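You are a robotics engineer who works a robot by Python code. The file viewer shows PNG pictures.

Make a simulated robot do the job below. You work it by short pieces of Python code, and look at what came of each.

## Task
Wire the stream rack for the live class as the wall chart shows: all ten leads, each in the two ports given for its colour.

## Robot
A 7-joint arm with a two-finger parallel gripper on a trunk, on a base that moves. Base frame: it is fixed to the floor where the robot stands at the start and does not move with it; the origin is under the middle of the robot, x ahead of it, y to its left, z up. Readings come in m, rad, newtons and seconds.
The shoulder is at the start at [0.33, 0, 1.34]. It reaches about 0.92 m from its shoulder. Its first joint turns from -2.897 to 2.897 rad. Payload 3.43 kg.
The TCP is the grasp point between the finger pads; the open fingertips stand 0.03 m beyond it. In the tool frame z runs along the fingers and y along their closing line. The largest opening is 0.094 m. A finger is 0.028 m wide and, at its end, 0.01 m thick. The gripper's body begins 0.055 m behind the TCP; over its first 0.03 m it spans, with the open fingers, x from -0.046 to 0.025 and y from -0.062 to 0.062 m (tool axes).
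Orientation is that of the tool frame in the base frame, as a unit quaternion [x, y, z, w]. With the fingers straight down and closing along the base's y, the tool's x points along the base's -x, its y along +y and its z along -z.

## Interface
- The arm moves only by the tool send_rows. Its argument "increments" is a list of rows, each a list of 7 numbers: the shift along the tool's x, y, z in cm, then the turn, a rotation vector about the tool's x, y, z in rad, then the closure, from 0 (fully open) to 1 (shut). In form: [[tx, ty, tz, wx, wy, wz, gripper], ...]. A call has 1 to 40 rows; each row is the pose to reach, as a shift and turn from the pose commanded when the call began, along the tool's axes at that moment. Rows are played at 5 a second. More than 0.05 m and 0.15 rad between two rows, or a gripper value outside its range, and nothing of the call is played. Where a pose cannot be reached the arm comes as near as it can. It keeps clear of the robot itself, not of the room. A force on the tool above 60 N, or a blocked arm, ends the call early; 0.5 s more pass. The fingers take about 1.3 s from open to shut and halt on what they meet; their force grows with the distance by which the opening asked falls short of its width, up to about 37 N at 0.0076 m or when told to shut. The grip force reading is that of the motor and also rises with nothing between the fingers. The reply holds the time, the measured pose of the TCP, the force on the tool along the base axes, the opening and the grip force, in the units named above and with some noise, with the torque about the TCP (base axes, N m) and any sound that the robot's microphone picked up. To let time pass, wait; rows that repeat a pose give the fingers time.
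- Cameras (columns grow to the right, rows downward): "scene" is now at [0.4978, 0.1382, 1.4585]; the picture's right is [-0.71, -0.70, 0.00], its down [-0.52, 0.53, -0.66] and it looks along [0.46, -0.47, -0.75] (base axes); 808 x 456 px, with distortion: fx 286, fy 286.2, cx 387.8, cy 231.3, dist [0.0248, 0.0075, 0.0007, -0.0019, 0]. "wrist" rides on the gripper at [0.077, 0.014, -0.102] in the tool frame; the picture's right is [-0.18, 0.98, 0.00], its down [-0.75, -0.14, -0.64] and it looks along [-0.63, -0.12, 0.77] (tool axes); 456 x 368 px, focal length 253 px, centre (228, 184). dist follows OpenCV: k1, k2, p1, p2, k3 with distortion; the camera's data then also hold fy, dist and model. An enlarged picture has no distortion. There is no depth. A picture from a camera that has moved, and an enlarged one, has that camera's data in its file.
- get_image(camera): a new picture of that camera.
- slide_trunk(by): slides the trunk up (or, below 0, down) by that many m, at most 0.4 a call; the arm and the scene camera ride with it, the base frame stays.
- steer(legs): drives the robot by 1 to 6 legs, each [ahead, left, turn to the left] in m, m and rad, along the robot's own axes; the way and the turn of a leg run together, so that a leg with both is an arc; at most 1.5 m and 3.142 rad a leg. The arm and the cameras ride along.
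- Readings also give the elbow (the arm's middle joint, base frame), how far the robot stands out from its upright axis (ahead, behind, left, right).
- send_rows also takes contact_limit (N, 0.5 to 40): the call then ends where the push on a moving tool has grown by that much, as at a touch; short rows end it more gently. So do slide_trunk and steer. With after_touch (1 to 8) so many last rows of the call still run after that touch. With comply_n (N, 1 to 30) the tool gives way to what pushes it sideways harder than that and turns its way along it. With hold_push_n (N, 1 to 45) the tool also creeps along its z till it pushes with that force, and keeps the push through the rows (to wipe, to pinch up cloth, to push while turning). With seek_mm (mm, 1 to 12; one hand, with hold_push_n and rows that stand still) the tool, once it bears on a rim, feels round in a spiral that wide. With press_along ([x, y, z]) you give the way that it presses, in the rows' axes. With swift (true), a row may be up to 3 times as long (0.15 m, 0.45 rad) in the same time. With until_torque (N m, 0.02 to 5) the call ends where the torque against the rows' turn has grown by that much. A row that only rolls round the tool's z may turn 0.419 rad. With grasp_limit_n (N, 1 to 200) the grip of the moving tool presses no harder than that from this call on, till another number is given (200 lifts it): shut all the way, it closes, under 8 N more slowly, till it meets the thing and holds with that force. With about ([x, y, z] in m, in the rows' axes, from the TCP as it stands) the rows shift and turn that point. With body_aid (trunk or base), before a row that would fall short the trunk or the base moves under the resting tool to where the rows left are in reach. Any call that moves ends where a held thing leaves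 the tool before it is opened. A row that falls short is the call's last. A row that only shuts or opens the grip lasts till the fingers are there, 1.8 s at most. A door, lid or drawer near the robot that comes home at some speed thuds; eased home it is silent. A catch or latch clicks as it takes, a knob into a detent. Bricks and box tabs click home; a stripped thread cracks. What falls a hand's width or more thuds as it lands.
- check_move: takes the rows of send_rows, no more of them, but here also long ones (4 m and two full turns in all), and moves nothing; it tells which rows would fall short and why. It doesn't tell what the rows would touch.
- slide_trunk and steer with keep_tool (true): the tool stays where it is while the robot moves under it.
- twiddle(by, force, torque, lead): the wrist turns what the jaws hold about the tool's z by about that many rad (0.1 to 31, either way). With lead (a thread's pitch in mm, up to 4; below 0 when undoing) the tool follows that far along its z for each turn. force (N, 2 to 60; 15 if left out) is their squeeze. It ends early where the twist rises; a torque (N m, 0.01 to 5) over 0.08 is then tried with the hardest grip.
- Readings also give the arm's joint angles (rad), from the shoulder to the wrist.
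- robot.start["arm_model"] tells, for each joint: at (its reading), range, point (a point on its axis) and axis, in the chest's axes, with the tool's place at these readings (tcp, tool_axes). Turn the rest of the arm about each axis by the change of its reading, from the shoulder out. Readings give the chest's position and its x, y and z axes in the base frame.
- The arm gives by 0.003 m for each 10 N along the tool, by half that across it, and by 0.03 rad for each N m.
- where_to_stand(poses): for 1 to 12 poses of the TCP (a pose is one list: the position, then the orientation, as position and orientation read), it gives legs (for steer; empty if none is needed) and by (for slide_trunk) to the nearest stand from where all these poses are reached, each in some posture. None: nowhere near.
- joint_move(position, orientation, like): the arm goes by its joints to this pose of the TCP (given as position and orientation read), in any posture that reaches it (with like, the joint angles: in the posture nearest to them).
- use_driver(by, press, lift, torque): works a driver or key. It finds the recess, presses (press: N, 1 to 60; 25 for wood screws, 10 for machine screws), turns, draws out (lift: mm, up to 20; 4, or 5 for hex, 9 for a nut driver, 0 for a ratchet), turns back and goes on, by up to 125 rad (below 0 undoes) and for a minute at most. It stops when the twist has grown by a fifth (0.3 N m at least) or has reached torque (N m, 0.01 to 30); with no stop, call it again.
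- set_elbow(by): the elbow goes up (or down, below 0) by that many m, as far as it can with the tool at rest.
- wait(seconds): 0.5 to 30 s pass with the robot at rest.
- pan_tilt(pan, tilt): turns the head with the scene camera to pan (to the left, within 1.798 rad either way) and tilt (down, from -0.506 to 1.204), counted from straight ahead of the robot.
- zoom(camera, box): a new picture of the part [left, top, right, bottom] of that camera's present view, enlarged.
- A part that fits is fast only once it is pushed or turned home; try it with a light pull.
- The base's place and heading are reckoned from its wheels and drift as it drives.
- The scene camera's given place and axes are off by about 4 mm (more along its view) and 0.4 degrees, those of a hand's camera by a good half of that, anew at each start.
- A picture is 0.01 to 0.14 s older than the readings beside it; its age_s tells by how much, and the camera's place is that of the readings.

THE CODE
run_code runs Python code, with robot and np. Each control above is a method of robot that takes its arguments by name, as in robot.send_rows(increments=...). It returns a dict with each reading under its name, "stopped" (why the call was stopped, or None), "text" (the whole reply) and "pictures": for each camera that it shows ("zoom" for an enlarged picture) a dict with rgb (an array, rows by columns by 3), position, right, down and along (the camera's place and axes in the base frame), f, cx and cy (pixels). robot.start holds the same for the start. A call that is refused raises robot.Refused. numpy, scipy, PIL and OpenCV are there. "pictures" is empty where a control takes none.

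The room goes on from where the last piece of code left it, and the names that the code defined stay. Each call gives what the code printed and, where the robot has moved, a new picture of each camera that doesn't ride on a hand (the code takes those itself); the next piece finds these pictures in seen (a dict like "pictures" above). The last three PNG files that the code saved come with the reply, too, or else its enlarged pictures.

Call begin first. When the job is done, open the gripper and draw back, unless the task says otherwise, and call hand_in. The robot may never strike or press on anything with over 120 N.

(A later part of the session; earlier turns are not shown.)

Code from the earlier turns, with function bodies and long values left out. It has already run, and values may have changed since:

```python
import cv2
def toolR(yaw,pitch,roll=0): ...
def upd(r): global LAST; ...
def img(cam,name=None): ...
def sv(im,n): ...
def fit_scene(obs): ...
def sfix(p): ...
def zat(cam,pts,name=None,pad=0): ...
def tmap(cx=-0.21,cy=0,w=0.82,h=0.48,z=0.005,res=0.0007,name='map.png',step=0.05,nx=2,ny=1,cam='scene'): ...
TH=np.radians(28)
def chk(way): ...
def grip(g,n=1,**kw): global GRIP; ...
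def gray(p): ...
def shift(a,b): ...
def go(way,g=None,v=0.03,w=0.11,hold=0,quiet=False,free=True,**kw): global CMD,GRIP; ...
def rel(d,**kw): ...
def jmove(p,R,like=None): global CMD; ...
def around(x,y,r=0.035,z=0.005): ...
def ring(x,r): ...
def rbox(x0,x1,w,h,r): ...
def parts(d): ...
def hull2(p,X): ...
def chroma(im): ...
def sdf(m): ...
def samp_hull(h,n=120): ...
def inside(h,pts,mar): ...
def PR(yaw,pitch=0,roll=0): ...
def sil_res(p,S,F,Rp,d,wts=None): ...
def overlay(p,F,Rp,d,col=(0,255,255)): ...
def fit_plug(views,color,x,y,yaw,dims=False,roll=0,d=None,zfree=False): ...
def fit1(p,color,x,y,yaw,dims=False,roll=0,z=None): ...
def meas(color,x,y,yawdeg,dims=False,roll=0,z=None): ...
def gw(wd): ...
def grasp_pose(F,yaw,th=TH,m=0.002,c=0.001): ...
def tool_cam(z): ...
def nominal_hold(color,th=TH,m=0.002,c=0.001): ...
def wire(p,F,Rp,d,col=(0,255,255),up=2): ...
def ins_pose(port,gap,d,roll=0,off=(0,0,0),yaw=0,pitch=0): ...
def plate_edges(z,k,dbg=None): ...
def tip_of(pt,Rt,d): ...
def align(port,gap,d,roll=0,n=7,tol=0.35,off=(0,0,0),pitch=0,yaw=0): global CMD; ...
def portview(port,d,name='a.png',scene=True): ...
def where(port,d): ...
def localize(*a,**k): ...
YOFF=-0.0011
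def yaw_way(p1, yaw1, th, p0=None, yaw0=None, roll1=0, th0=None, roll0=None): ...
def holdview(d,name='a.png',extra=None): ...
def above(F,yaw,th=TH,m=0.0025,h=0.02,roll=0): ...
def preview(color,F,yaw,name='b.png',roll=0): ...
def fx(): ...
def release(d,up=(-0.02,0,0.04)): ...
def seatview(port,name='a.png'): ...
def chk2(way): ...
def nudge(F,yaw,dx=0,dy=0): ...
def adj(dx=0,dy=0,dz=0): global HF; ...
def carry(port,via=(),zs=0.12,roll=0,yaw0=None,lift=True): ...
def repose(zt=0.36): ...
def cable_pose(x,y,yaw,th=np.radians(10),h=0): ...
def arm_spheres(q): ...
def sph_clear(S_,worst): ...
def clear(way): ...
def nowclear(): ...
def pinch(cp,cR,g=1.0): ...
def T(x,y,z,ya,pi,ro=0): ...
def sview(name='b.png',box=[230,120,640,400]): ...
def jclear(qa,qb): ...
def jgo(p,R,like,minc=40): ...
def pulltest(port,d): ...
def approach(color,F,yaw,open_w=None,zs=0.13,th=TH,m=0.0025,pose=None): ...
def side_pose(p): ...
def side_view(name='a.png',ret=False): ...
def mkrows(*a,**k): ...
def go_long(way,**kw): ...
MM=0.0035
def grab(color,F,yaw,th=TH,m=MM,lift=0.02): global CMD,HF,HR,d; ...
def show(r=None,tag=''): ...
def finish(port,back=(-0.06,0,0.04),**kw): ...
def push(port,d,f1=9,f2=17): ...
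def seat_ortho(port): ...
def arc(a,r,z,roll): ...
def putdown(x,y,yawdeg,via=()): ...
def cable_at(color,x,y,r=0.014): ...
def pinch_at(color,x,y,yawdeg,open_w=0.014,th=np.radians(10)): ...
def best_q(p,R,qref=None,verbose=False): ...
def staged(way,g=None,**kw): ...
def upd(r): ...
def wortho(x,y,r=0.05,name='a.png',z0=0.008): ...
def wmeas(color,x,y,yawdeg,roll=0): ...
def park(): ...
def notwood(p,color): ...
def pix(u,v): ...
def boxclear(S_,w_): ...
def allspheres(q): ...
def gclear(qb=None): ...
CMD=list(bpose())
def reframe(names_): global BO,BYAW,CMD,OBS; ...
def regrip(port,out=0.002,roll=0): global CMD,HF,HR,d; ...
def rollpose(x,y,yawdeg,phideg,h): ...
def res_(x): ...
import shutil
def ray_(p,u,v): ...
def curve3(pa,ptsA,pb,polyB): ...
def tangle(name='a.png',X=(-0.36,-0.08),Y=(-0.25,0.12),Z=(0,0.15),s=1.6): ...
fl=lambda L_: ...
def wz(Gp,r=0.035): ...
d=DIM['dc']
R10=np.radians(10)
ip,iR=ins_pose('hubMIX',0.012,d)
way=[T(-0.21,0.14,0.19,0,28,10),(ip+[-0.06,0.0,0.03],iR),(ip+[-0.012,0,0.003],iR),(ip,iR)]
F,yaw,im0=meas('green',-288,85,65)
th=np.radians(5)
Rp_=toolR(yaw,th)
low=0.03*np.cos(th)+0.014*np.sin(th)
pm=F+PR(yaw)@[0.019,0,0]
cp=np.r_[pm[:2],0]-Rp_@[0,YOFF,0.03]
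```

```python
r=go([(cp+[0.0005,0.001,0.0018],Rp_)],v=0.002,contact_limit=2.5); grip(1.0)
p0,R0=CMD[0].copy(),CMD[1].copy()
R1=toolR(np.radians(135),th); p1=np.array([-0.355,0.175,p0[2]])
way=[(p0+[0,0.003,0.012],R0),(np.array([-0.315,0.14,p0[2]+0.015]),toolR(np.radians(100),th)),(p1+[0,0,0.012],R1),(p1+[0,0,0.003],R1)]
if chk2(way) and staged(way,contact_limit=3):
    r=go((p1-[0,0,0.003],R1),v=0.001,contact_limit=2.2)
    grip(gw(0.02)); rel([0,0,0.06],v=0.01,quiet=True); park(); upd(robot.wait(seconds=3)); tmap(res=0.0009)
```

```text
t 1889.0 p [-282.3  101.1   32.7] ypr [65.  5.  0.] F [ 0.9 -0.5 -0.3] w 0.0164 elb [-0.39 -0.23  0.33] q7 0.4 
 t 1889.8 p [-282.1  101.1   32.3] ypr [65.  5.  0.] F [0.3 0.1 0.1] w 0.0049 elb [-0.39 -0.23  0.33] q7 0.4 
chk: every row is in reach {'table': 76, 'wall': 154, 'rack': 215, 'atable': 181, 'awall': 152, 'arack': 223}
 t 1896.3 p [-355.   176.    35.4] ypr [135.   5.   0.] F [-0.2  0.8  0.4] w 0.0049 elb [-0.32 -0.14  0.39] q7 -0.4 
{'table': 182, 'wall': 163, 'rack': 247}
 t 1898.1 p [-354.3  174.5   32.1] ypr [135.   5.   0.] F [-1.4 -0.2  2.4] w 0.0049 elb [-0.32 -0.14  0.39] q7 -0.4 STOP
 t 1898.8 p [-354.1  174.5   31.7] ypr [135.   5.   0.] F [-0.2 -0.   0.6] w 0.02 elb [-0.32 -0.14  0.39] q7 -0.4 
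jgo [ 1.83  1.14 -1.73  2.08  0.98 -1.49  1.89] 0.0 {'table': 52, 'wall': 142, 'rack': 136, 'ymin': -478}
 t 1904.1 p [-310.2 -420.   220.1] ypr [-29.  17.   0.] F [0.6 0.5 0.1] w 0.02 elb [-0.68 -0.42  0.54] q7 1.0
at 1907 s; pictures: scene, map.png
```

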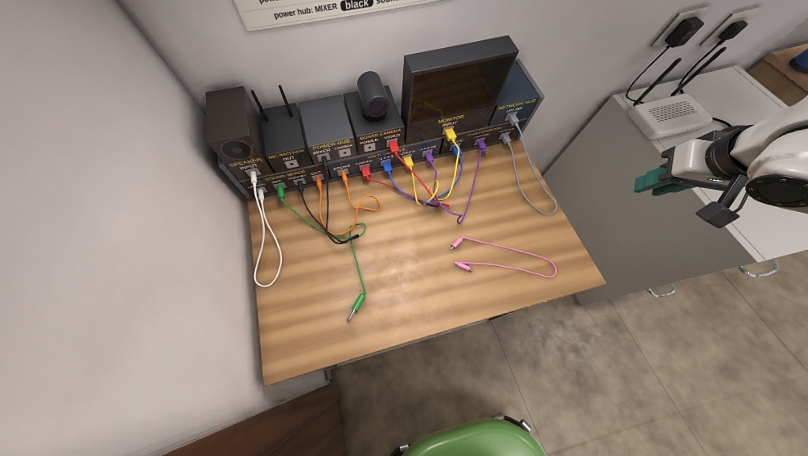

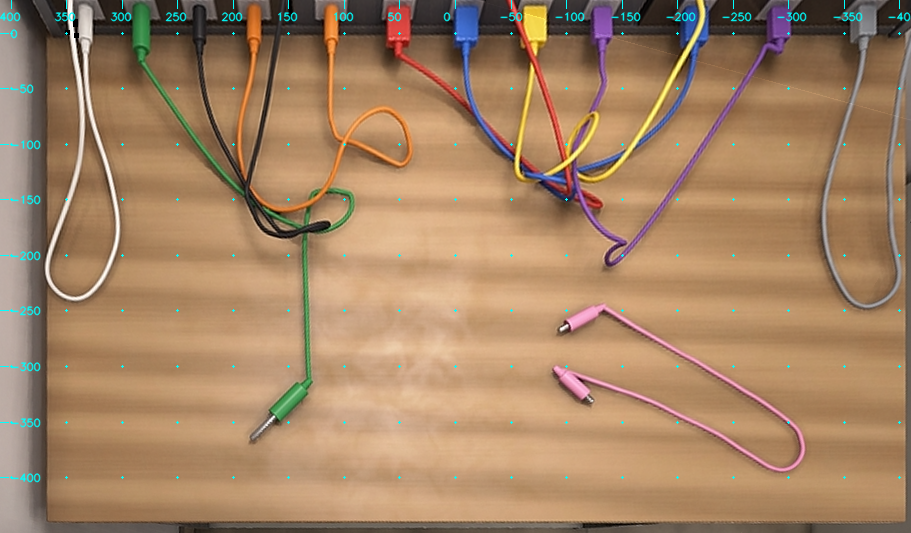

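```python
F,yaw,im0=meas('green',-345,163,138)
if approach('green',F,yaw,open_w=0.026,m=MM):
    if grab('green',F,yaw):
        shutil.copy('a.png','b.png')
        sp=side_pose((-0.21,0.1,0.2))
        way=[(CMD[0]+[0.01,0,0.05],CMD[1])]; way+=yaw_way((-0.29,0.17,0.17),0,TH,p0=way[0][0]); way+=[sp]
        if chk2(way) and staged(way,contact_limit=3):
            upd(robot.wait(seconds=0.5)); side_view('a.png')
```

```text
green [-344.9  162.7    7.4] 135.0 err 0.07 
jgo [ 0.65  1.21 -2.05  2.15  1.3  -1.12  0.31] 0.0 {'table': 92, 'wall': 208, 'rack': 148, 'ymin': -503}
 t 1910.2 p [-325.1  141.3  129.4] ypr [135.  28.   0.] F [ 0.5 -0.8  0.2] w 0.02 elb [-0.34 -0.24  0.43] q7 -0.9 
chk: every row is in reach {'table': 84, 'wall': 208, 'rack': 200, 'atable': 184, 'awall': 243, 'arack': 210}
 t 1911.9 p [-324.1  141.3   51.7] ypr [135.  28.   0.] F [ 0.1  0.1 -0.2] w 0.0259 elb [-0.35 -0.22  0.39] q7 -1.0 
 t 1915.5 p [-323.7  140.4   33.7] ypr [135.  28.   0.] F [0.2 0.  1.5] w 0.0257 elb [-0.35 -0.22  0.38] q7 -1.0 STOP
touch at 0.6 mm
 t 1916.5 p [-323.7  140.3   33.7] ypr [135.  28.  -0.] F [-0.2 -0.3  1.2] w 0.0135 elb [-0.35 -0.22  0.38] q7 -1.0 
px/mm 9.7
chk: every row is in reach {'table': 92, 'wall': 142, 'rack': 194, 'atable': 99, 'awall': 139, 'arack': 204}
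 t 1931.7 p [-237.1   75.6  185.7] ypr [ 86. 113.  61.] F [ 0.9 -0.2 -0.3] w 0.0134 elb [-0.53 -0.32  0.32] q7 1.2 
{'table': 90, 'wall': 416, 'rack': 263}
finger shift mm [ 0.6  -2.87]
at 1932 s; pictures: scene, b.png, a.png
```

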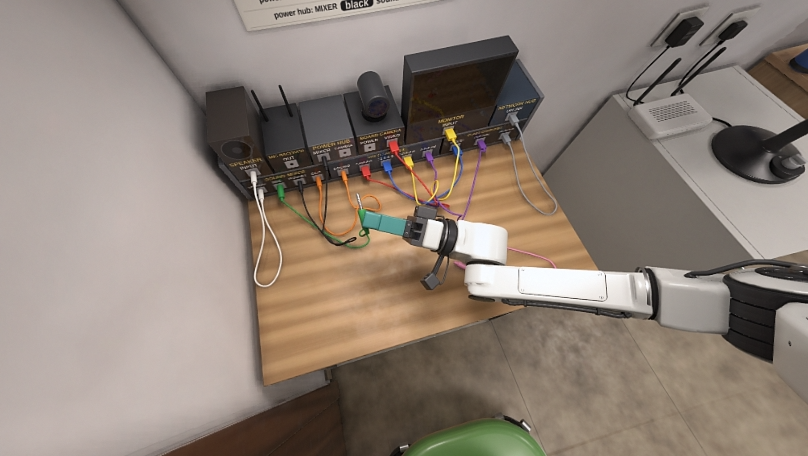

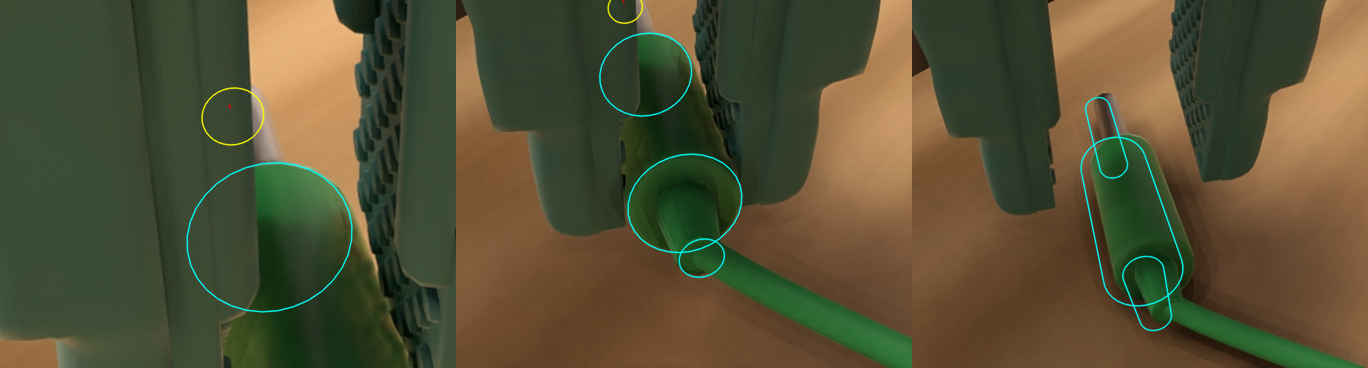

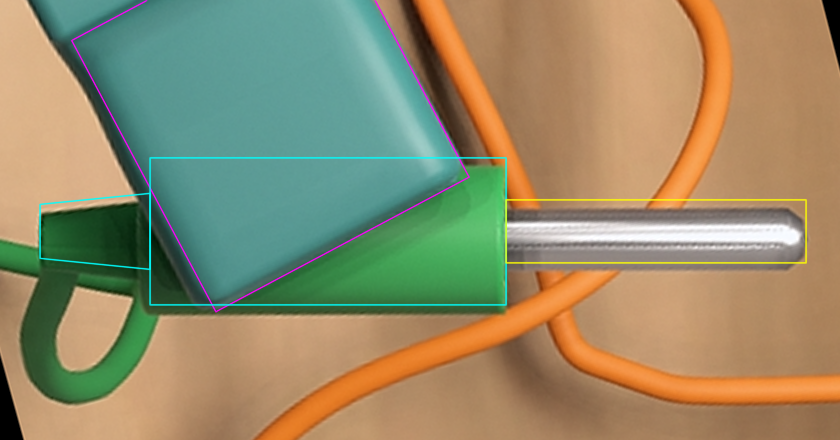

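```python
adj(-0.1,0,-0.7)
ip,iR=ins_pose('micOUT',0.012,d,R10)
way=[T(-0.22,0.18,0.18,0,28,10),(ip+[-0.06,0.0,0.02],iR),(ip+[-0.012,0,0.003],iR),(ip,iR)]
if chk2(way) and staged(way,contact_limit=3.5):
    sv(img('wrist')['rgb'][::-1,::-1],'b.png')
    print(align('micOUT',0.003,d,roll=R10,n=9,tol=0.35)); portview('micOUT',d)
```

```text
chk: every row is in reach {'table': 119, 'wall': 104, 'rack': 72, 'atable': 137, 'awall': 120, 'arack': 113}
 t 1944.9 p [-72.7 219.  132.5] ypr [ 0. 28. 10.] F [0.5 0.1 1.1] w 0.0134 elb [-0.37 -0.09  0.3 ] q7 1.3 
{'table': 224, 'wall': 126, 'rack': 125}
  err [-10.51  -0.68   0.73] [ 0.24  0.24 -0.14] (76, 41)
  err [ 1.19 -0.97 -0.9 ] [-0.38 -0.13 -0.07] (77, 43)
  err [ 0.08 -0.09 -0.17] [ 0.11 -0.3  -0.11] (71, 48)
True
tip [-2.92 -0.09 -0.17] (71, 48)
at 1947 s; pictures: scene, b.png, a.png
```

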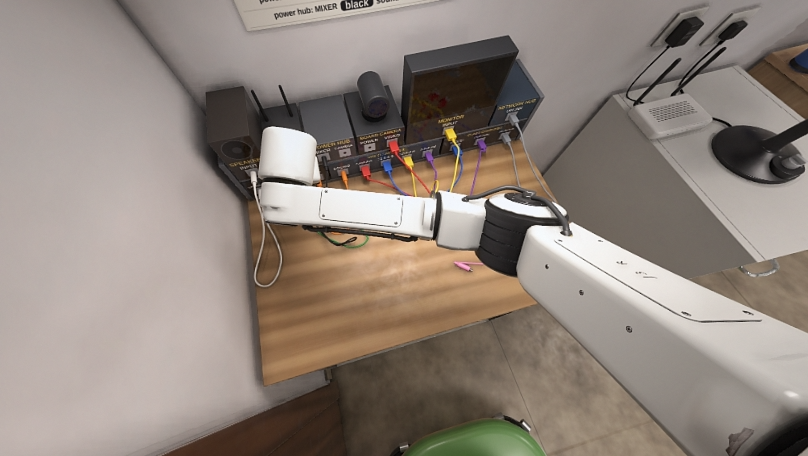

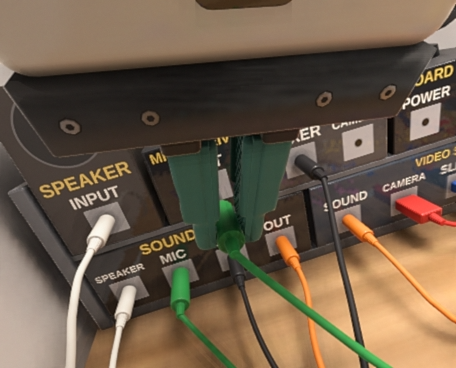

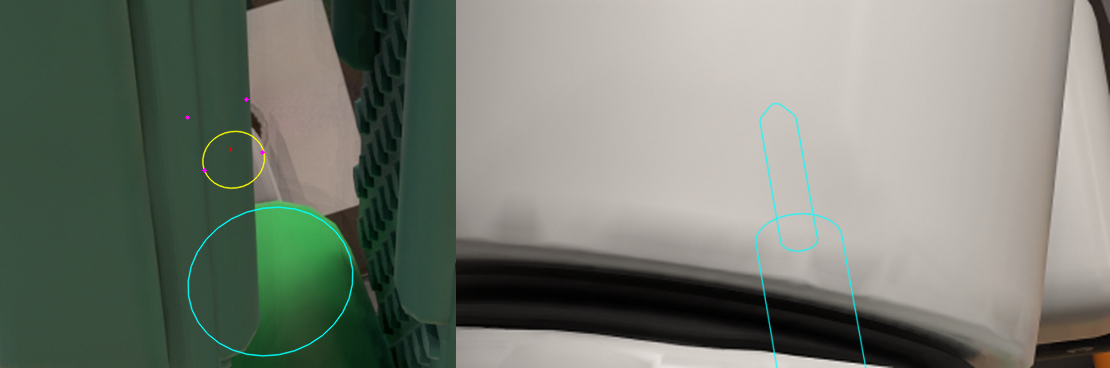

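```python
print(finish('micOUT',back=(-0.06,-0.02,0.04)))
```

```text
tip [-2.92 -0.09 -0.17] [ 0.1 27.7  9.9] (71, 49)
  tip [ 7.24  0.28 -0.42] [ 0.  27.5  9.9] (68, 50)
 t 1958.1 p [-29.6 221.9 132.7] ypr [-0. 27. 10.] F [-2.2 -0.8  0.1] w 0.0134 elb [-0.34 -0.07  0.33] q7 1.3 STOP
   >> heard: snap
  tip [29.88  0.25 -0.68] [-0.2 27.4  9.7] (69, 52)
snap True depth 29.9 of 30.0
  tip [29.94  0.23 -0.65] [-0.3 27.7  9.9] (68, 50)
  tip [29.86  0.22 -0.52] [-0.1 27.9 10.1] (67, 52)
pull [ 1.6 -1.3 -2.2] moved -0.08
 t 1960.9 p [-30.7 221.3 131.9] ypr [-0. 28. 10.] F [ 1.2 -0.7 -1.2] w 0.0226 elb [-0.34 -0.07  0.32] q7 1.3 
jgo [ 1.83  1.14 -1.73  2.09  0.97 -1.5   1.89] 0.0 {'table': 163, 'wall': 222, 'rack': 103, 'ymin': -478}
 t 1967.8 p [-310.2 -419.3  220.5] ypr [-28.  17.   0.] F [0.1 0.1 0.4] w 0.0226 elb [-0.7  -0.4   0.45] q7 0.9 
True
at 1968 s; pictures: scene, a.png, map.png
```

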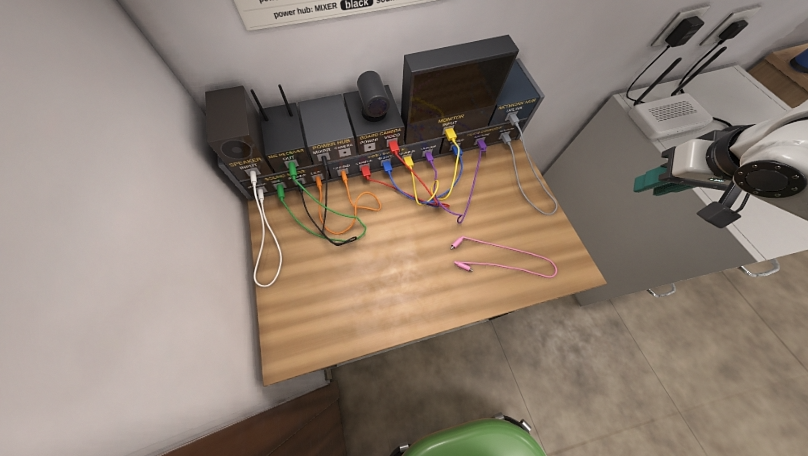

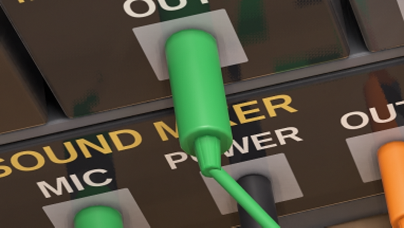

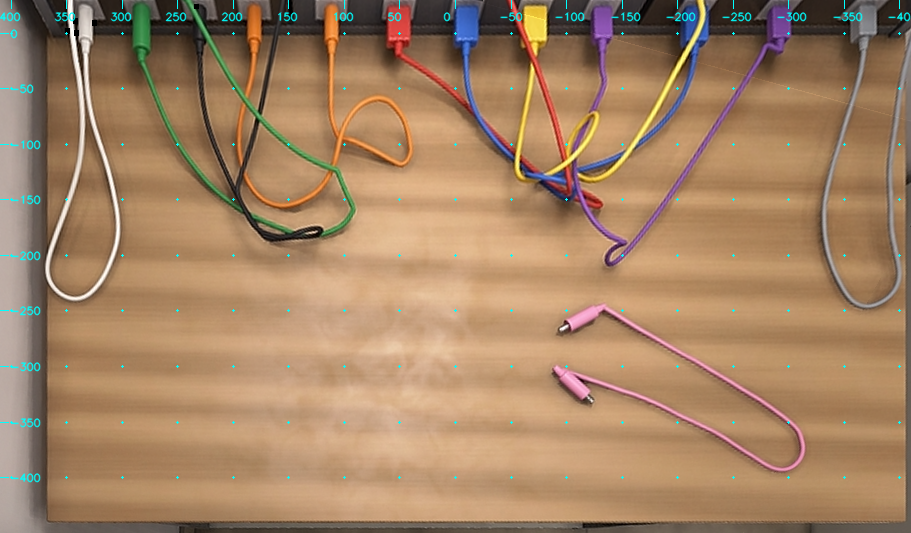

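```python
F,yaw,im0=meas('pink',-264,-102,122)
if approach('pink',F,yaw,open_w=0.022,m=MM):
    pre=preview('pink',F,yaw,None); sv(np.hstack([cv2.resize(im0,(368,368)),pre]),'a.png')
```

```text
pink [-263.6 -100.9    6. ] 118.5 err 0.07 
jgo [ 1.24  1.21 -1.93  1.97  1.48 -1.29 -0.19] 0.0 {'table': 92, 'wall': 482, 'rack': 149, 'ymin': -486}
 t 1971.1 p [-250.5 -127.9  130.2] ypr [118.  28.   0.] F [0.3 0.1 0.1] w 0.0226 elb [-0.5  -0.36  0.41] q7 -1.4 
chk: every row is in reach {'table': 84, 'wall': 492, 'rack': 148, 'atable': 184, 'awall': 486, 'arack': 154}
 t 1972.8 p [-249.4 -127.3   53.6] ypr [118.  28.   0.] F [-0.1  0.1 -0.2] w 0.0226 elb [-0.5  -0.34  0.37] q7 -1.5
at 1973 s; pictures: scene, a.png
```

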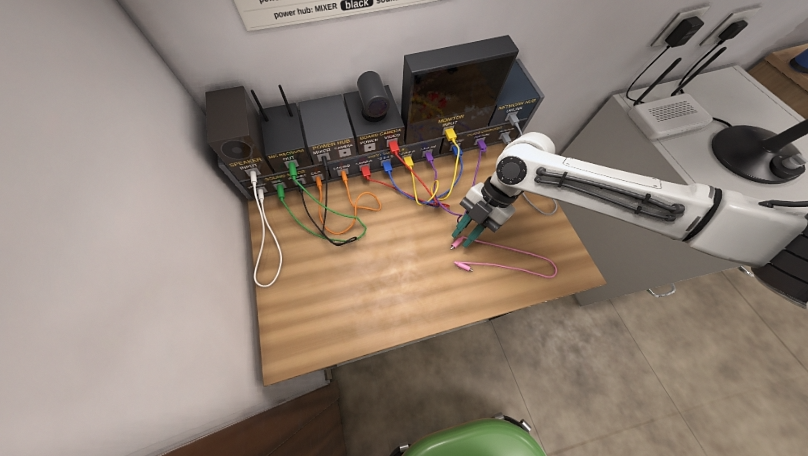

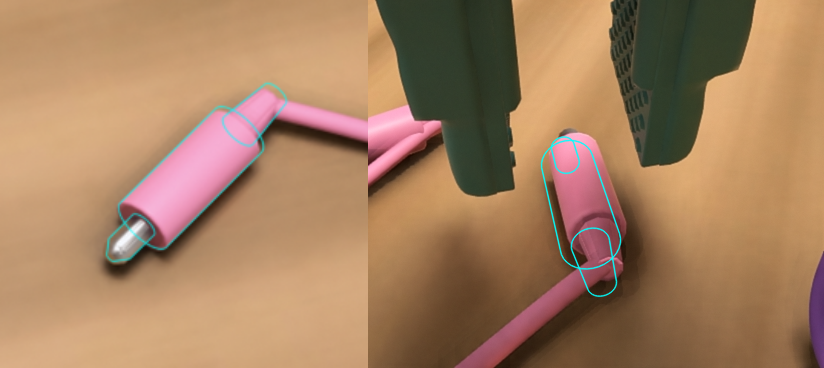

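```python
if grab('pink',nudge(F,yaw,0.5,-1.5),yaw):
    shutil.copy('a.png','b.png')
    sp=side_pose((-0.22,0.05,0.19))
    way=[(CMD[0]+[-0.005,0.01,0.06],CMD[1])]; way+=yaw_way((-0.26,0.03,0.17),0,TH,p0=way[0][0]); way+=[sp]
    if chk2(way) and staged(way,contact_limit=3):
        upd(robot.wait(seconds=0.5)); side_view('a.png')
```

```text
t 1976.3 p [-249.5 -125.7   33.6] ypr [118.  28.   0.] F [0.2 0.6 1.7] w 0.0226 elb [-0.49 -0.33  0.36] q7 -1.5 STOP
touch at 0.5 mm
 t 1977.3 p [-250.2 -128.3   32.8] ypr [119.  28.   0.] F [0.5 0.  1.5] w 0.0105 elb [-0.49 -0.34  0.36] q7 -1.6 
px/mm 10.7
chk: every row is in reach {'table': 93, 'wall': 282, 'rack': 149, 'atable': 115, 'awall': 260, 'arack': 154}
 t 1993.9 p [-245.8   22.2  181.6] ypr [ 74. 100.  62.] F [ 0.1 -0.3 -0.1] w 0.0105 elb [-0.66 -0.24  0.24] q7 -0.5 
{'table': 107, 'wall': 492, 'rack': 273}
finger shift mm [-0.71 -2.45]
at 1994 s; pictures: scene, b.png, a.png
```

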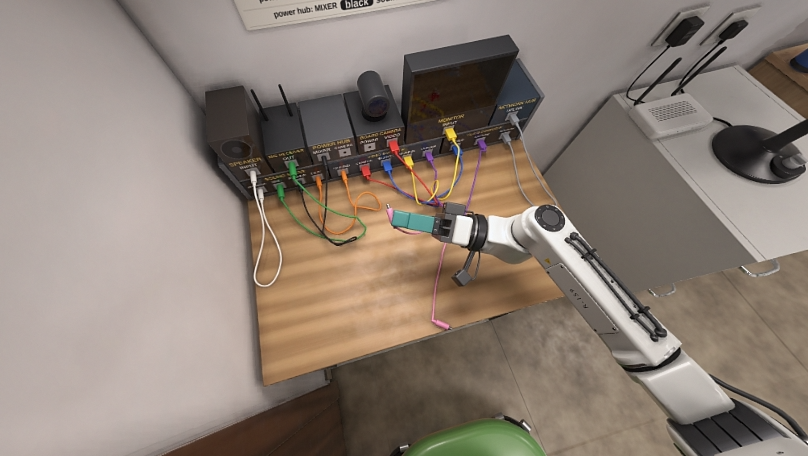

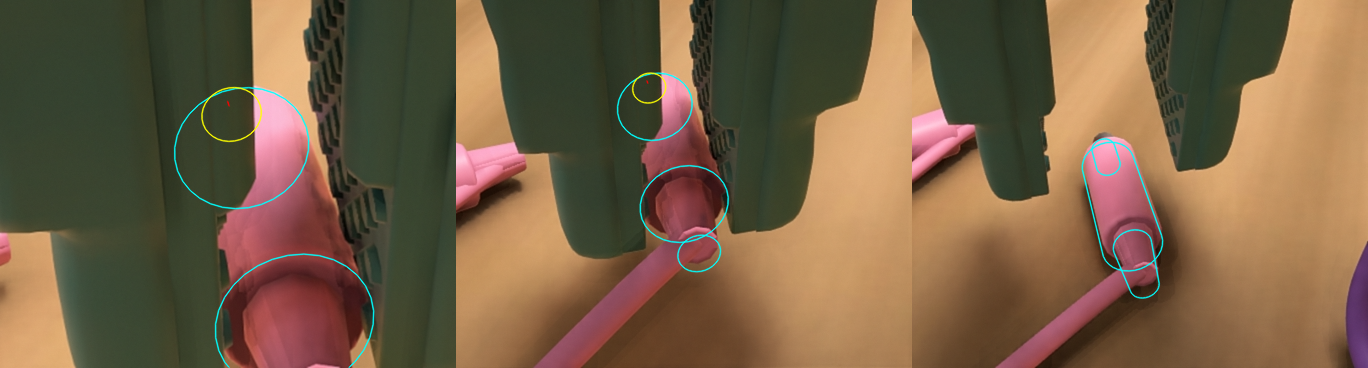

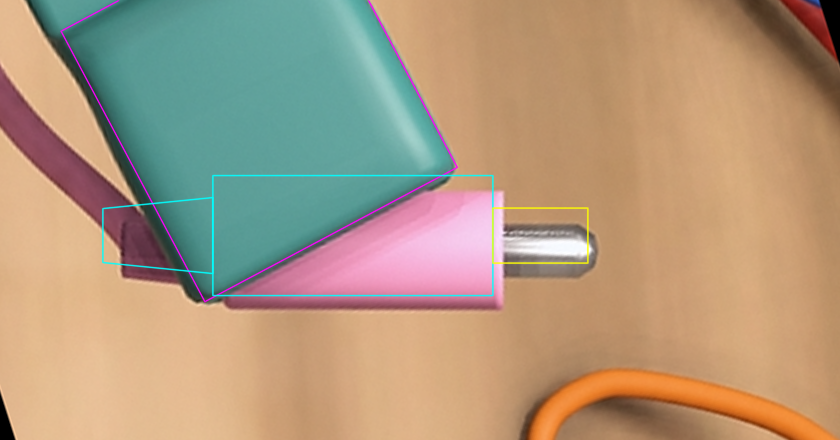

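```python
adj(1.0,0,-1.45)
way=[T(-0.19,0.08,0.22,0,28,25),T(-0.11,0.16,0.33,0,28,20)]
if chk2(way): staged(way,contact_limit=3)
upd(robot.wait(seconds=1.5)); sv(img('wrist')['rgb'][::-1,::-1],'b.png')
```

```text
chk: every row is in reach {'table': 124, 'wall': 176, 'rack': 165, 'atable': 151, 'awall': 125, 'arack': 233}
 t 2005.5 p [-109.9  161.5  330. ] ypr [ 0. 28. 20.] F [ 0.1 -0.2  0. ] w 0.0105 elb [-0.35 -0.17  0.34] q7 1.4 
{'table': 266, 'wall': 216, 'rack': 275}
at 2007 s; pictures: scene, b.png
```

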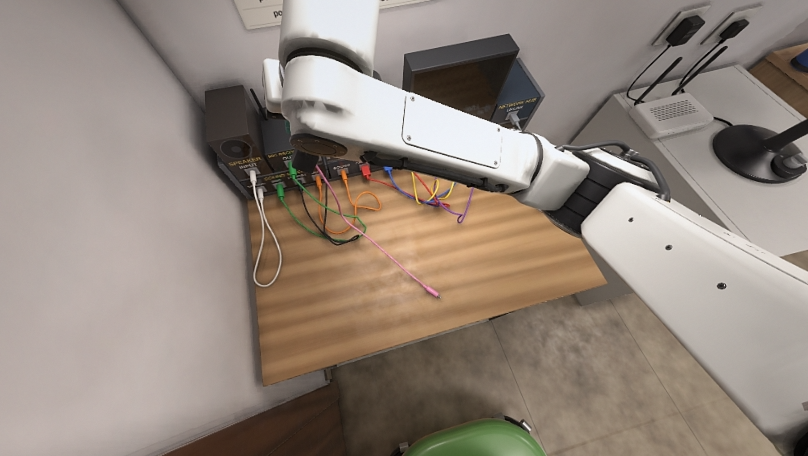

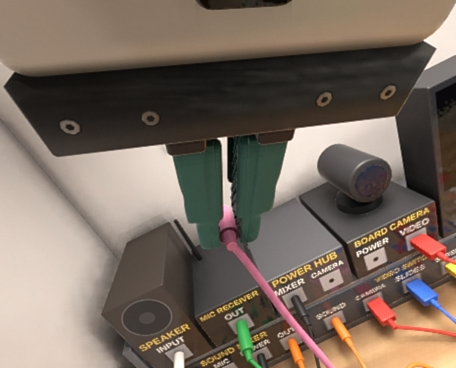

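```python
ip,iR=ins_pose('hubCAM',0.012,d)
way=[T(-0.11,0.1,0.22,0,28,5),(ip+[-0.04,0.0,0.03],iR),(ip+[-0.012,0,0.003],iR),(ip,iR)]
if chk2(way) and staged(way,contact_limit=3.5):
    sv(img('wrist')['rgb'][::-1,::-1],'b.png')
    print(align('hubCAM',0.003,d,n=9,tol=0.35)); portview('hubCAM',d)
```

```text
chk: every row is in reach {'table': 166, 'wall': 182, 'rack': 52, 'atable': 187, 'awall': 198, 'arack': 99}
 t 2018.2 p [-53.1  99.4 137.2] ypr [ 0. 28.  0.] F [ 0.4 -1.1  0.1] w 0.0105 elb [-0.37 -0.16  0.32] q7 1.2 
{'table': 241, 'wall': 213, 'rack': 111}
  err [-9.66  0.63  2.48] [-0.08  0.11 -0.35] (78, 69)
  err [ 0.09 -0.08 -1.11] [-0.05  0.17  0.2 ] (78, 67)
  err [ 0.03 -0.9  -0.68] [ 0.46 -0.02  0.25] (78, 67)
  err [-0.69 -0.65  0.02] [0.01 0.13 0.28] (78, 67)
  err [ 0.78  0.01 -0.51] [-0.04  0.13  0.19] (78, 67)
  err [ 0.75  0.   -0.52] [-0.03  0.13  0.19] (78, 67)
  err [-0.59 -0.07 -0.21] [-0.02  0.06  0.26] (78, 65)
True
tip [-3.59 -0.07 -0.21] (78, 65)
at 2023 s; pictures: scene, b.png, a.png
```

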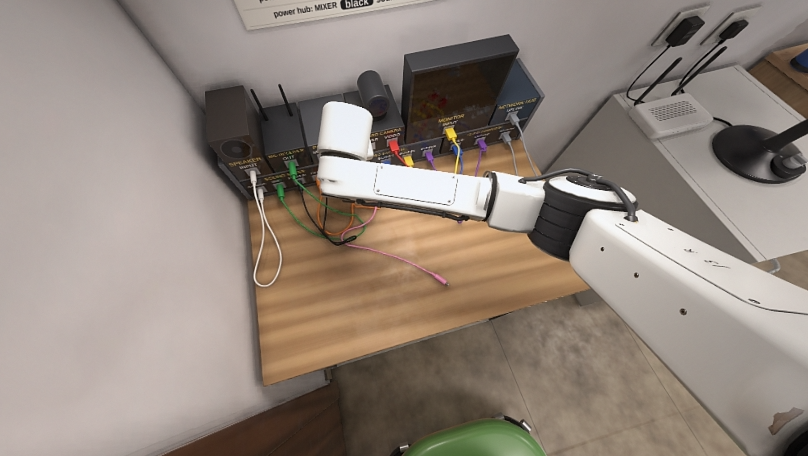

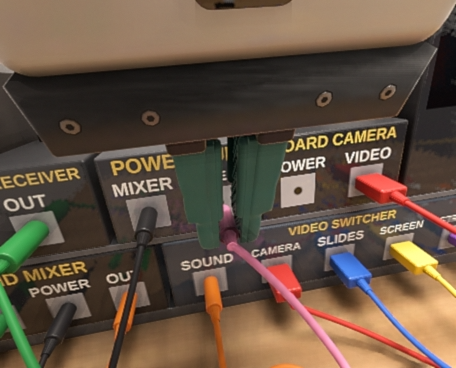

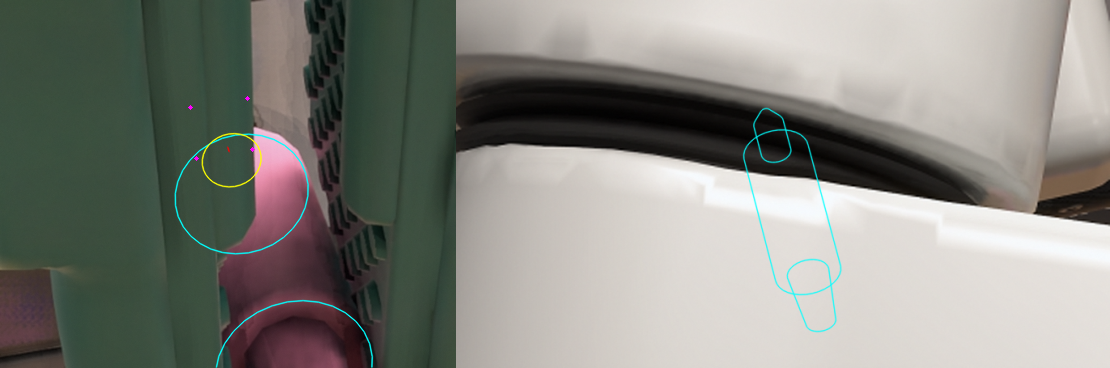

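```python
print(finish('hubCAM',back=(-0.06,0,0.04)))
```

```text
tip [-3.59 -0.07 -0.21] [-0.3 28.1  0. ] (78, 65)
  tip [3.76 0.15 0.08] [ 0.1 27.8  0.2] (78, 66)
 t 2031.3 p [-29.1  99.6 133.1] ypr [-0. 27. -0.] F [-4.5 -1.4 -1.9] w 0.0102 elb [-0.36 -0.15  0.33] q7 1.2 STOP
   >> heard: snap
  tip [ 9.77  0.32 -1.32] [-0.2 27.1  0.1] (78, 66)
snap True depth 9.8 of 9.5
  tip [ 9.68  0.28 -1.27] [ 0.2 27.1  0.2] (78, 66)
  tip [ 9.8   0.3  -1.06] [ 0.1 27.5 -0. ] (78, 65)
pull [ 1.8 -0.2 -4.6] moved 0.12
 t 2034.6 p [-30.   98.3 136. ] ypr [ 0. 28. -0.] F [-0.1 -0.4 -2.1] w 0.0205 elb [-0.35 -0.15  0.33] q7 1.2 
jgo [ 1.82  1.14 -1.72  2.08  0.98 -1.5   1.89] 0.0 {'table': 176, 'wall': 217, 'rack': 67, 'ymin': -478}
 t 2040.3 p [-308.9 -419.6  219.1] ypr [-29.  17.  -0.] F [ 0.2 -0.3  0.3] w 0.0205 elb [-0.7  -0.4   0.45] q7 0.9 
True
at 2040 s; pictures: scene, a.png, map.png
```

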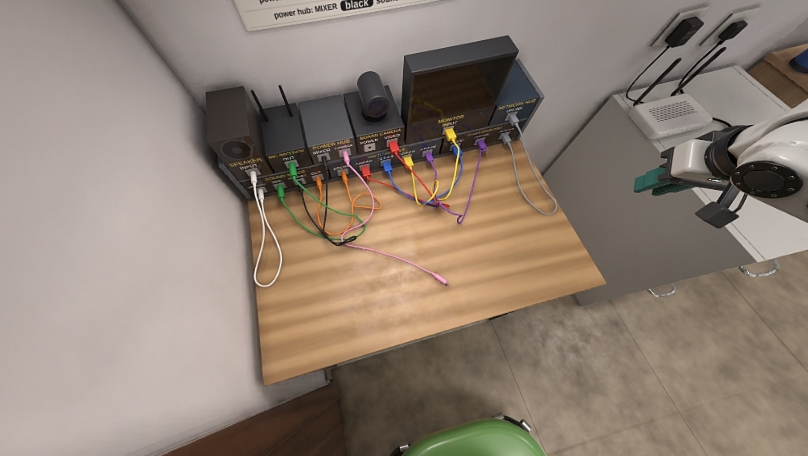

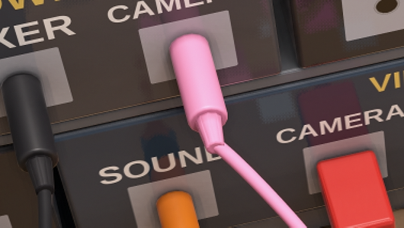

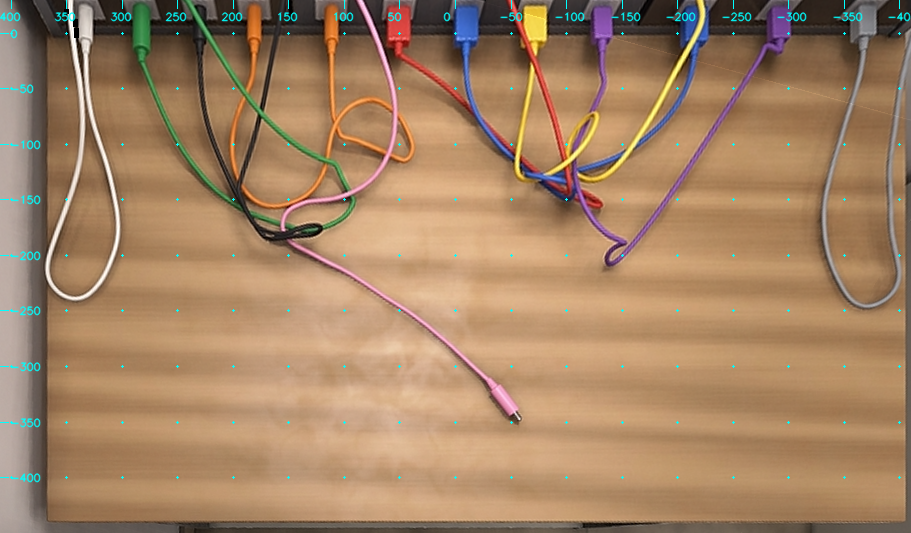

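```python
F,yaw,im0=meas('pink',-341,-52,-143)
if approach('pink',F,yaw,open_w=0.022,m=MM):
    print(np.round(LAST['joint angles'],2))
    pre=preview('pink',F,yaw,None); sv(np.hstack([cv2.resize(im0,(368,368)),pre]),'a.png')
```

```text
pink [-341.8  -52.5    6. ] -141.9 err 0.14 
jgo [ 0.84  1.2  -2.06  2.16  1.26 -1.69 -1.23] 0.0 {'table': 92, 'wall': 304, 'rack': 141, 'ymin': -485}
 t 2044.9 p [-316.3  -34.8  131.1] ypr [-142.   28.   -0.] F [-0.1 -0.1  0.2] w 0.0205 elb [-0.36 -0.27  0.43] q7 -2.4 
chk: every row is in reach {'table': 84, 'wall': 304, 'rack': 184, 'atable': 184, 'awall': 305, 'arack': 196}
 t 2046.7 p [-317.6  -34.9   52.7] ypr [-142.   28.   -0.] F [-0.1  0.  -0.2] w 0.0224 elb [-0.37 -0.25  0.4 ] q7 -2.4 
[ 0.71  1.18 -2.2   1.93  1.28 -1.55 -2.42]
at 2047 s; pictures: scene, a.png
```

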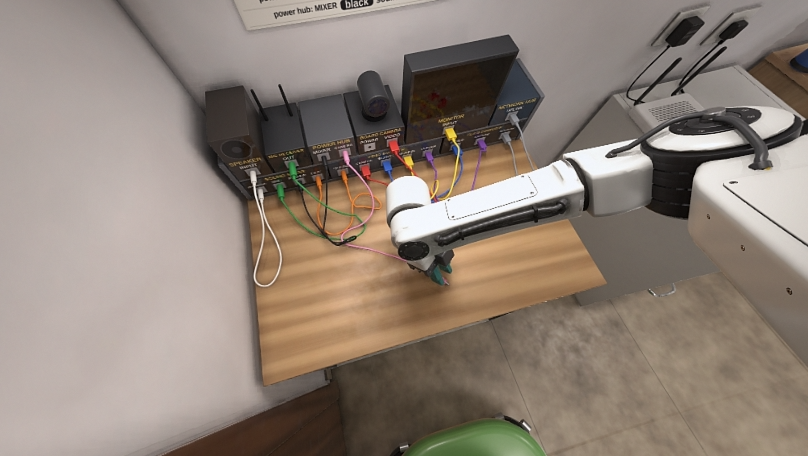

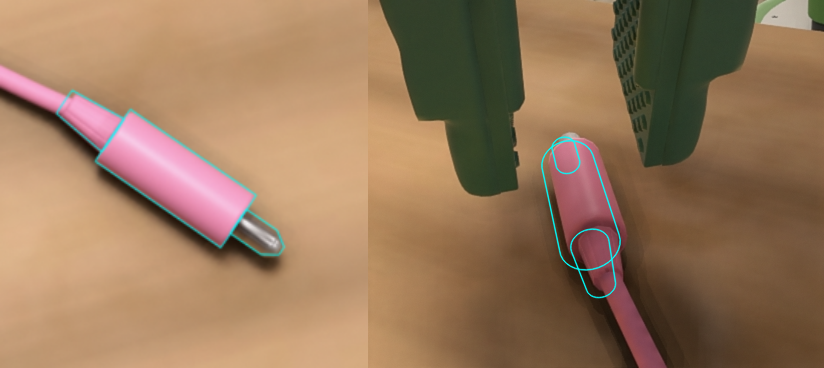

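```python
if grab('pink',nudge(F,yaw,0.5,-1.5),yaw):
    shutil.copy('a.png','b.png')
    sp=side_pose((-0.22,0.05,0.19))
    y0=yaw+2*np.pi
    way=[(CMD[0]+[0.015,0.015,0.05],CMD[1])]
    way+=yaw_way((-0.28,0.02,0.15),np.radians(100),TH,p0=way[0][0],yaw0=y0)
    way+=yaw_way((-0.27,0.04,0.17),0,TH,p0=(-0.28,0.02,0.15),yaw0=np.radians(100),th0=TH); way+=[sp]
    if chk2(way) and staged(way,contact_limit=3):
        upd(robot.wait(seconds=0.5)); side_view('a.png')
```

```text
t 2050.2 p [-318.3  -33.    32.3] ypr [-142.   28.   -0.] F [-0.2 -0.3  1.7] w 0.0219 elb [-0.37 -0.24  0.38] q7 -2.4 STOP
touch at -0.8 mm
 t 2050.9 p [-317.8  -33.2   32.3] ypr [-142.   28.   -0.] F [-0.4 -0.2  1.4] w 0.0102 elb [-0.37 -0.25  0.39] q7 -2.4 
px/mm 10.7
chk: every row is in reach {'table': 91, 'wall': 272, 'rack': 142, 'atable': 115, 'awall': 243, 'arack': 157}
 t 2068.5 p [-246.8   21.9  180.7] ypr [ 74. 100.  61.] F [-0.7  0.3  0.1] w 0.0102 elb [-0.66 -0.24  0.24] q7 -0.5 
{'table': 107, 'wall': 490, 'rack': 275}
finger shift mm [-0.17 -2.53]
at 2069 s; pictures: scene, b.png, a.png
```

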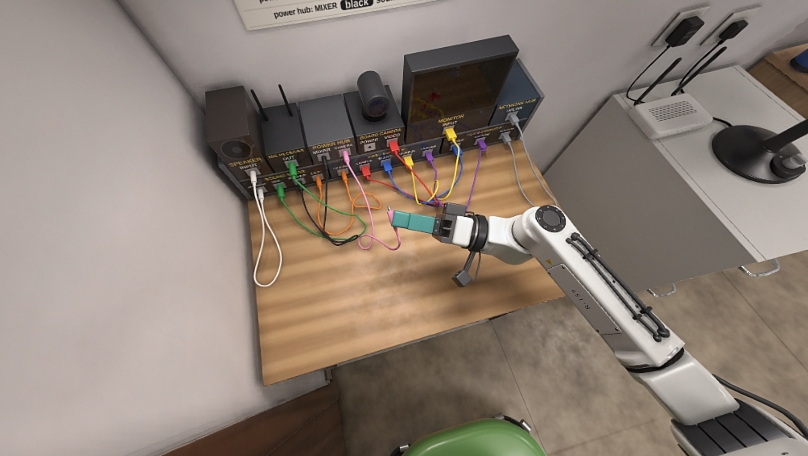

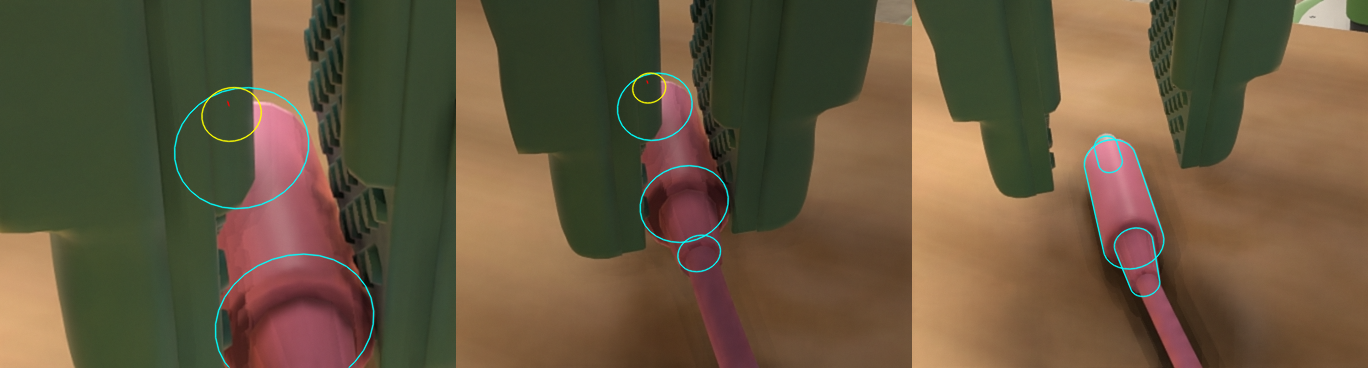

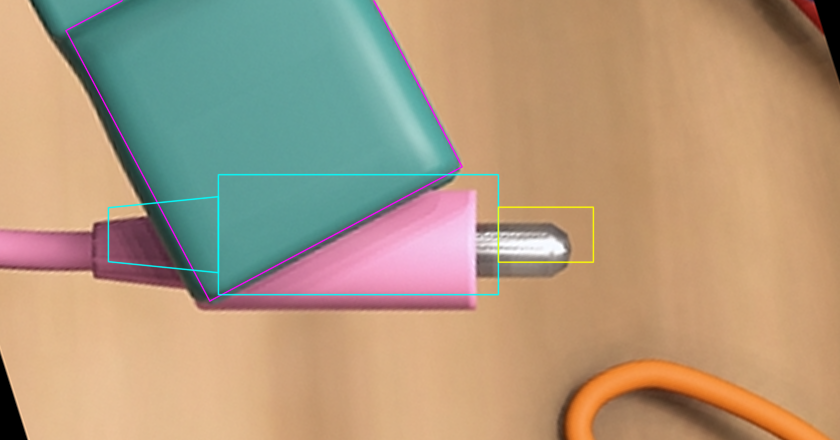

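```python
adj(-2.3,0,-1.5)
ip,iR=ins_pose('camPOW',0.012,d)
way=[T(-0.22,0.03,0.19,0,28,10),(ip+[-0.06,0.0,0.03],iR),(ip+[-0.012,0,0.003],iR),(ip,iR)]
if chk2(way) and staged(way,contact_limit=3.5):
    sv(img('wrist')['rgb'][::-1,::-1],'b.png')
    print(align('camPOW',0.003,d,n=9,tol=0.35)); portview('camPOW',d)
```

```text
chk: every row is in reach {'table': 122, 'wall': 275, 'rack': 49, 'atable': 153, 'awall': 95, 'arack': 257}
 t 2080.9 p [-48.   36.4 134.5] ypr [-0. 28. -0.] F [-0.1 -0.4  0.8] w 0.0102 elb [-0.4  -0.18  0.3 ] q7 1.0 
{'table': 220, 'wall': 264, 'rack': 106}
  err [-9.38 -1.12  0.47] [-0.05 -0.08  0.08] (55, 45)
  err [ 0.4   0.91 -0.25] [ 0.33 -0.15  0.12] (65, 45)
  err [ 0.12  0.21 -0.48] [-0.18 -0.03 -0.55] (66, 47)
  err [-0.73  0.39  0.03] [-0.19  0.04  0.02] (69, 46)
  err [-0.68  0.24  0.02] [-0.16  0.04  0.03] (70, 45)
True
tip [-3.68  0.24  0.02] (70, 44)
at 2084 s; pictures: scene, b.png, a.png
```

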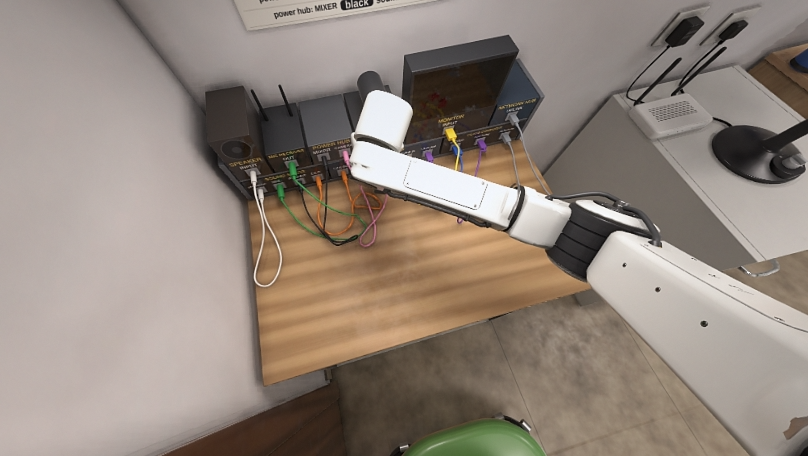

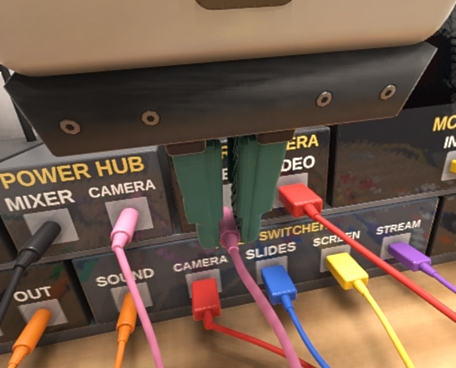

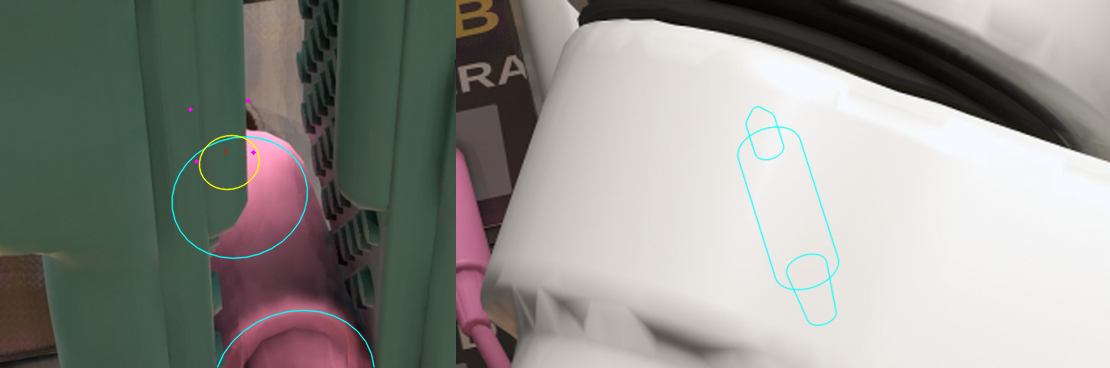

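```python
print(finish('camPOW',back=(-0.06,0,0.05)))
```

```text
tip [-3.69  0.24  0.03] [-0.  28.   0.2] (70, 44)
 t 2088.2 p [-31.1  38.  134.5] ypr [-0. 28. -0.] F [-2.2 -0.3 -2.2] w 0.0102 elb [-0.39 -0.18  0.31] q7 1.0 STOP
  tip [ 4.64  0.18 -0.37] [-0.4 27.9 -0.4] (67, 44)
 t 2092.8 p [-25.7  38.8 134.9] ypr [-0. 27. -0.] F [-2.5 -1.7 -2.8] w 0.0104 elb [-0.39 -0.17  0.31] q7 1.0 STOP
   >> heard: snap
  tip [ 9.52  0.31 -0.47] [-0.4 27.4 -0.2] (68, 46)
snap True depth 9.5 of 9.5
  tip [ 9.52  0.27 -0.44] [-0.5 27.4 -0.4] (68, 42)
  tip [ 9.57  0.3  -0.39] [-0.4 28.1 -0.1] (70, 44)
pull [ 1.6 -0.8 -2.6] moved 0.04
 t 2096.0 p [-28.7  38.6 135.5] ypr [-0. 28. -0.] F [ 1.3 -0.4 -1.6] w 0.0203 elb [-0.39 -0.17  0.31] q7 1.0 
jgo [ 1.83  1.14 -1.73  2.08  0.98 -1.49  1.89] 0.0 {'table': 181, 'wall': 265, 'rack': 72, 'ymin': -478}
 t 2101.4 p [-310.2 -420.4  219.3] ypr [-29.  17.  -0.] F [-0.6  0.7  0.1] w 0.0203 elb [-0.7  -0.4   0.45] q7 0.9 
True
at 2101 s; pictures: scene, a.png, map.png
```

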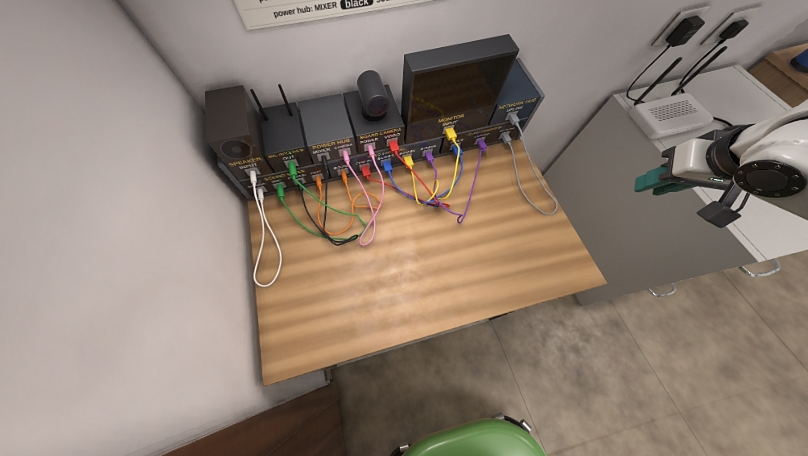

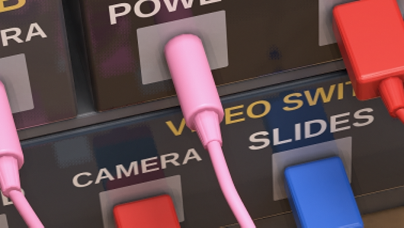

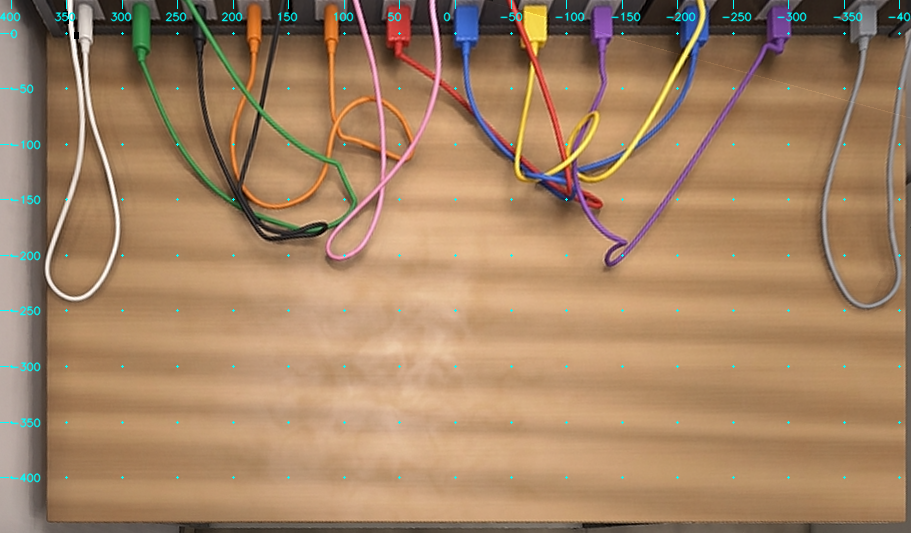

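```python
upd(robot.wait(seconds=5))
low=['mixSPK','mixMIC','mixPOW','mixOUT','swSND','swCAM','swSLI','swSCR','swSTR','pcVID','pcCAP','pcNET']; up=['spkIN','micOUT','hubMIX','hubCAM','camPOW','camVID','monIN','netUP']
def lab(k):
    im=cv2.resize(seat_ortho(k),(360,360),interpolation=cv2.INTER_CUBIC); cv2.putText(im,k,(5,350),cv2.FONT_HERSHEY_SIMPLEX,0.8,(255,255,255),2); return im
L_=[lab(k) for k in low]; U_=[lab(k) for k in up]
sv(np.vstack([np.hstack(L_[i:i+4]) for i in (0,4,8)]),'a.png'); sv(np.vstack([np.hstack(U_[i:i+4]) for i in (0,4)]),'b.png')
```

```text
at 2106 s; pictures: scene, a.png, b.png
```

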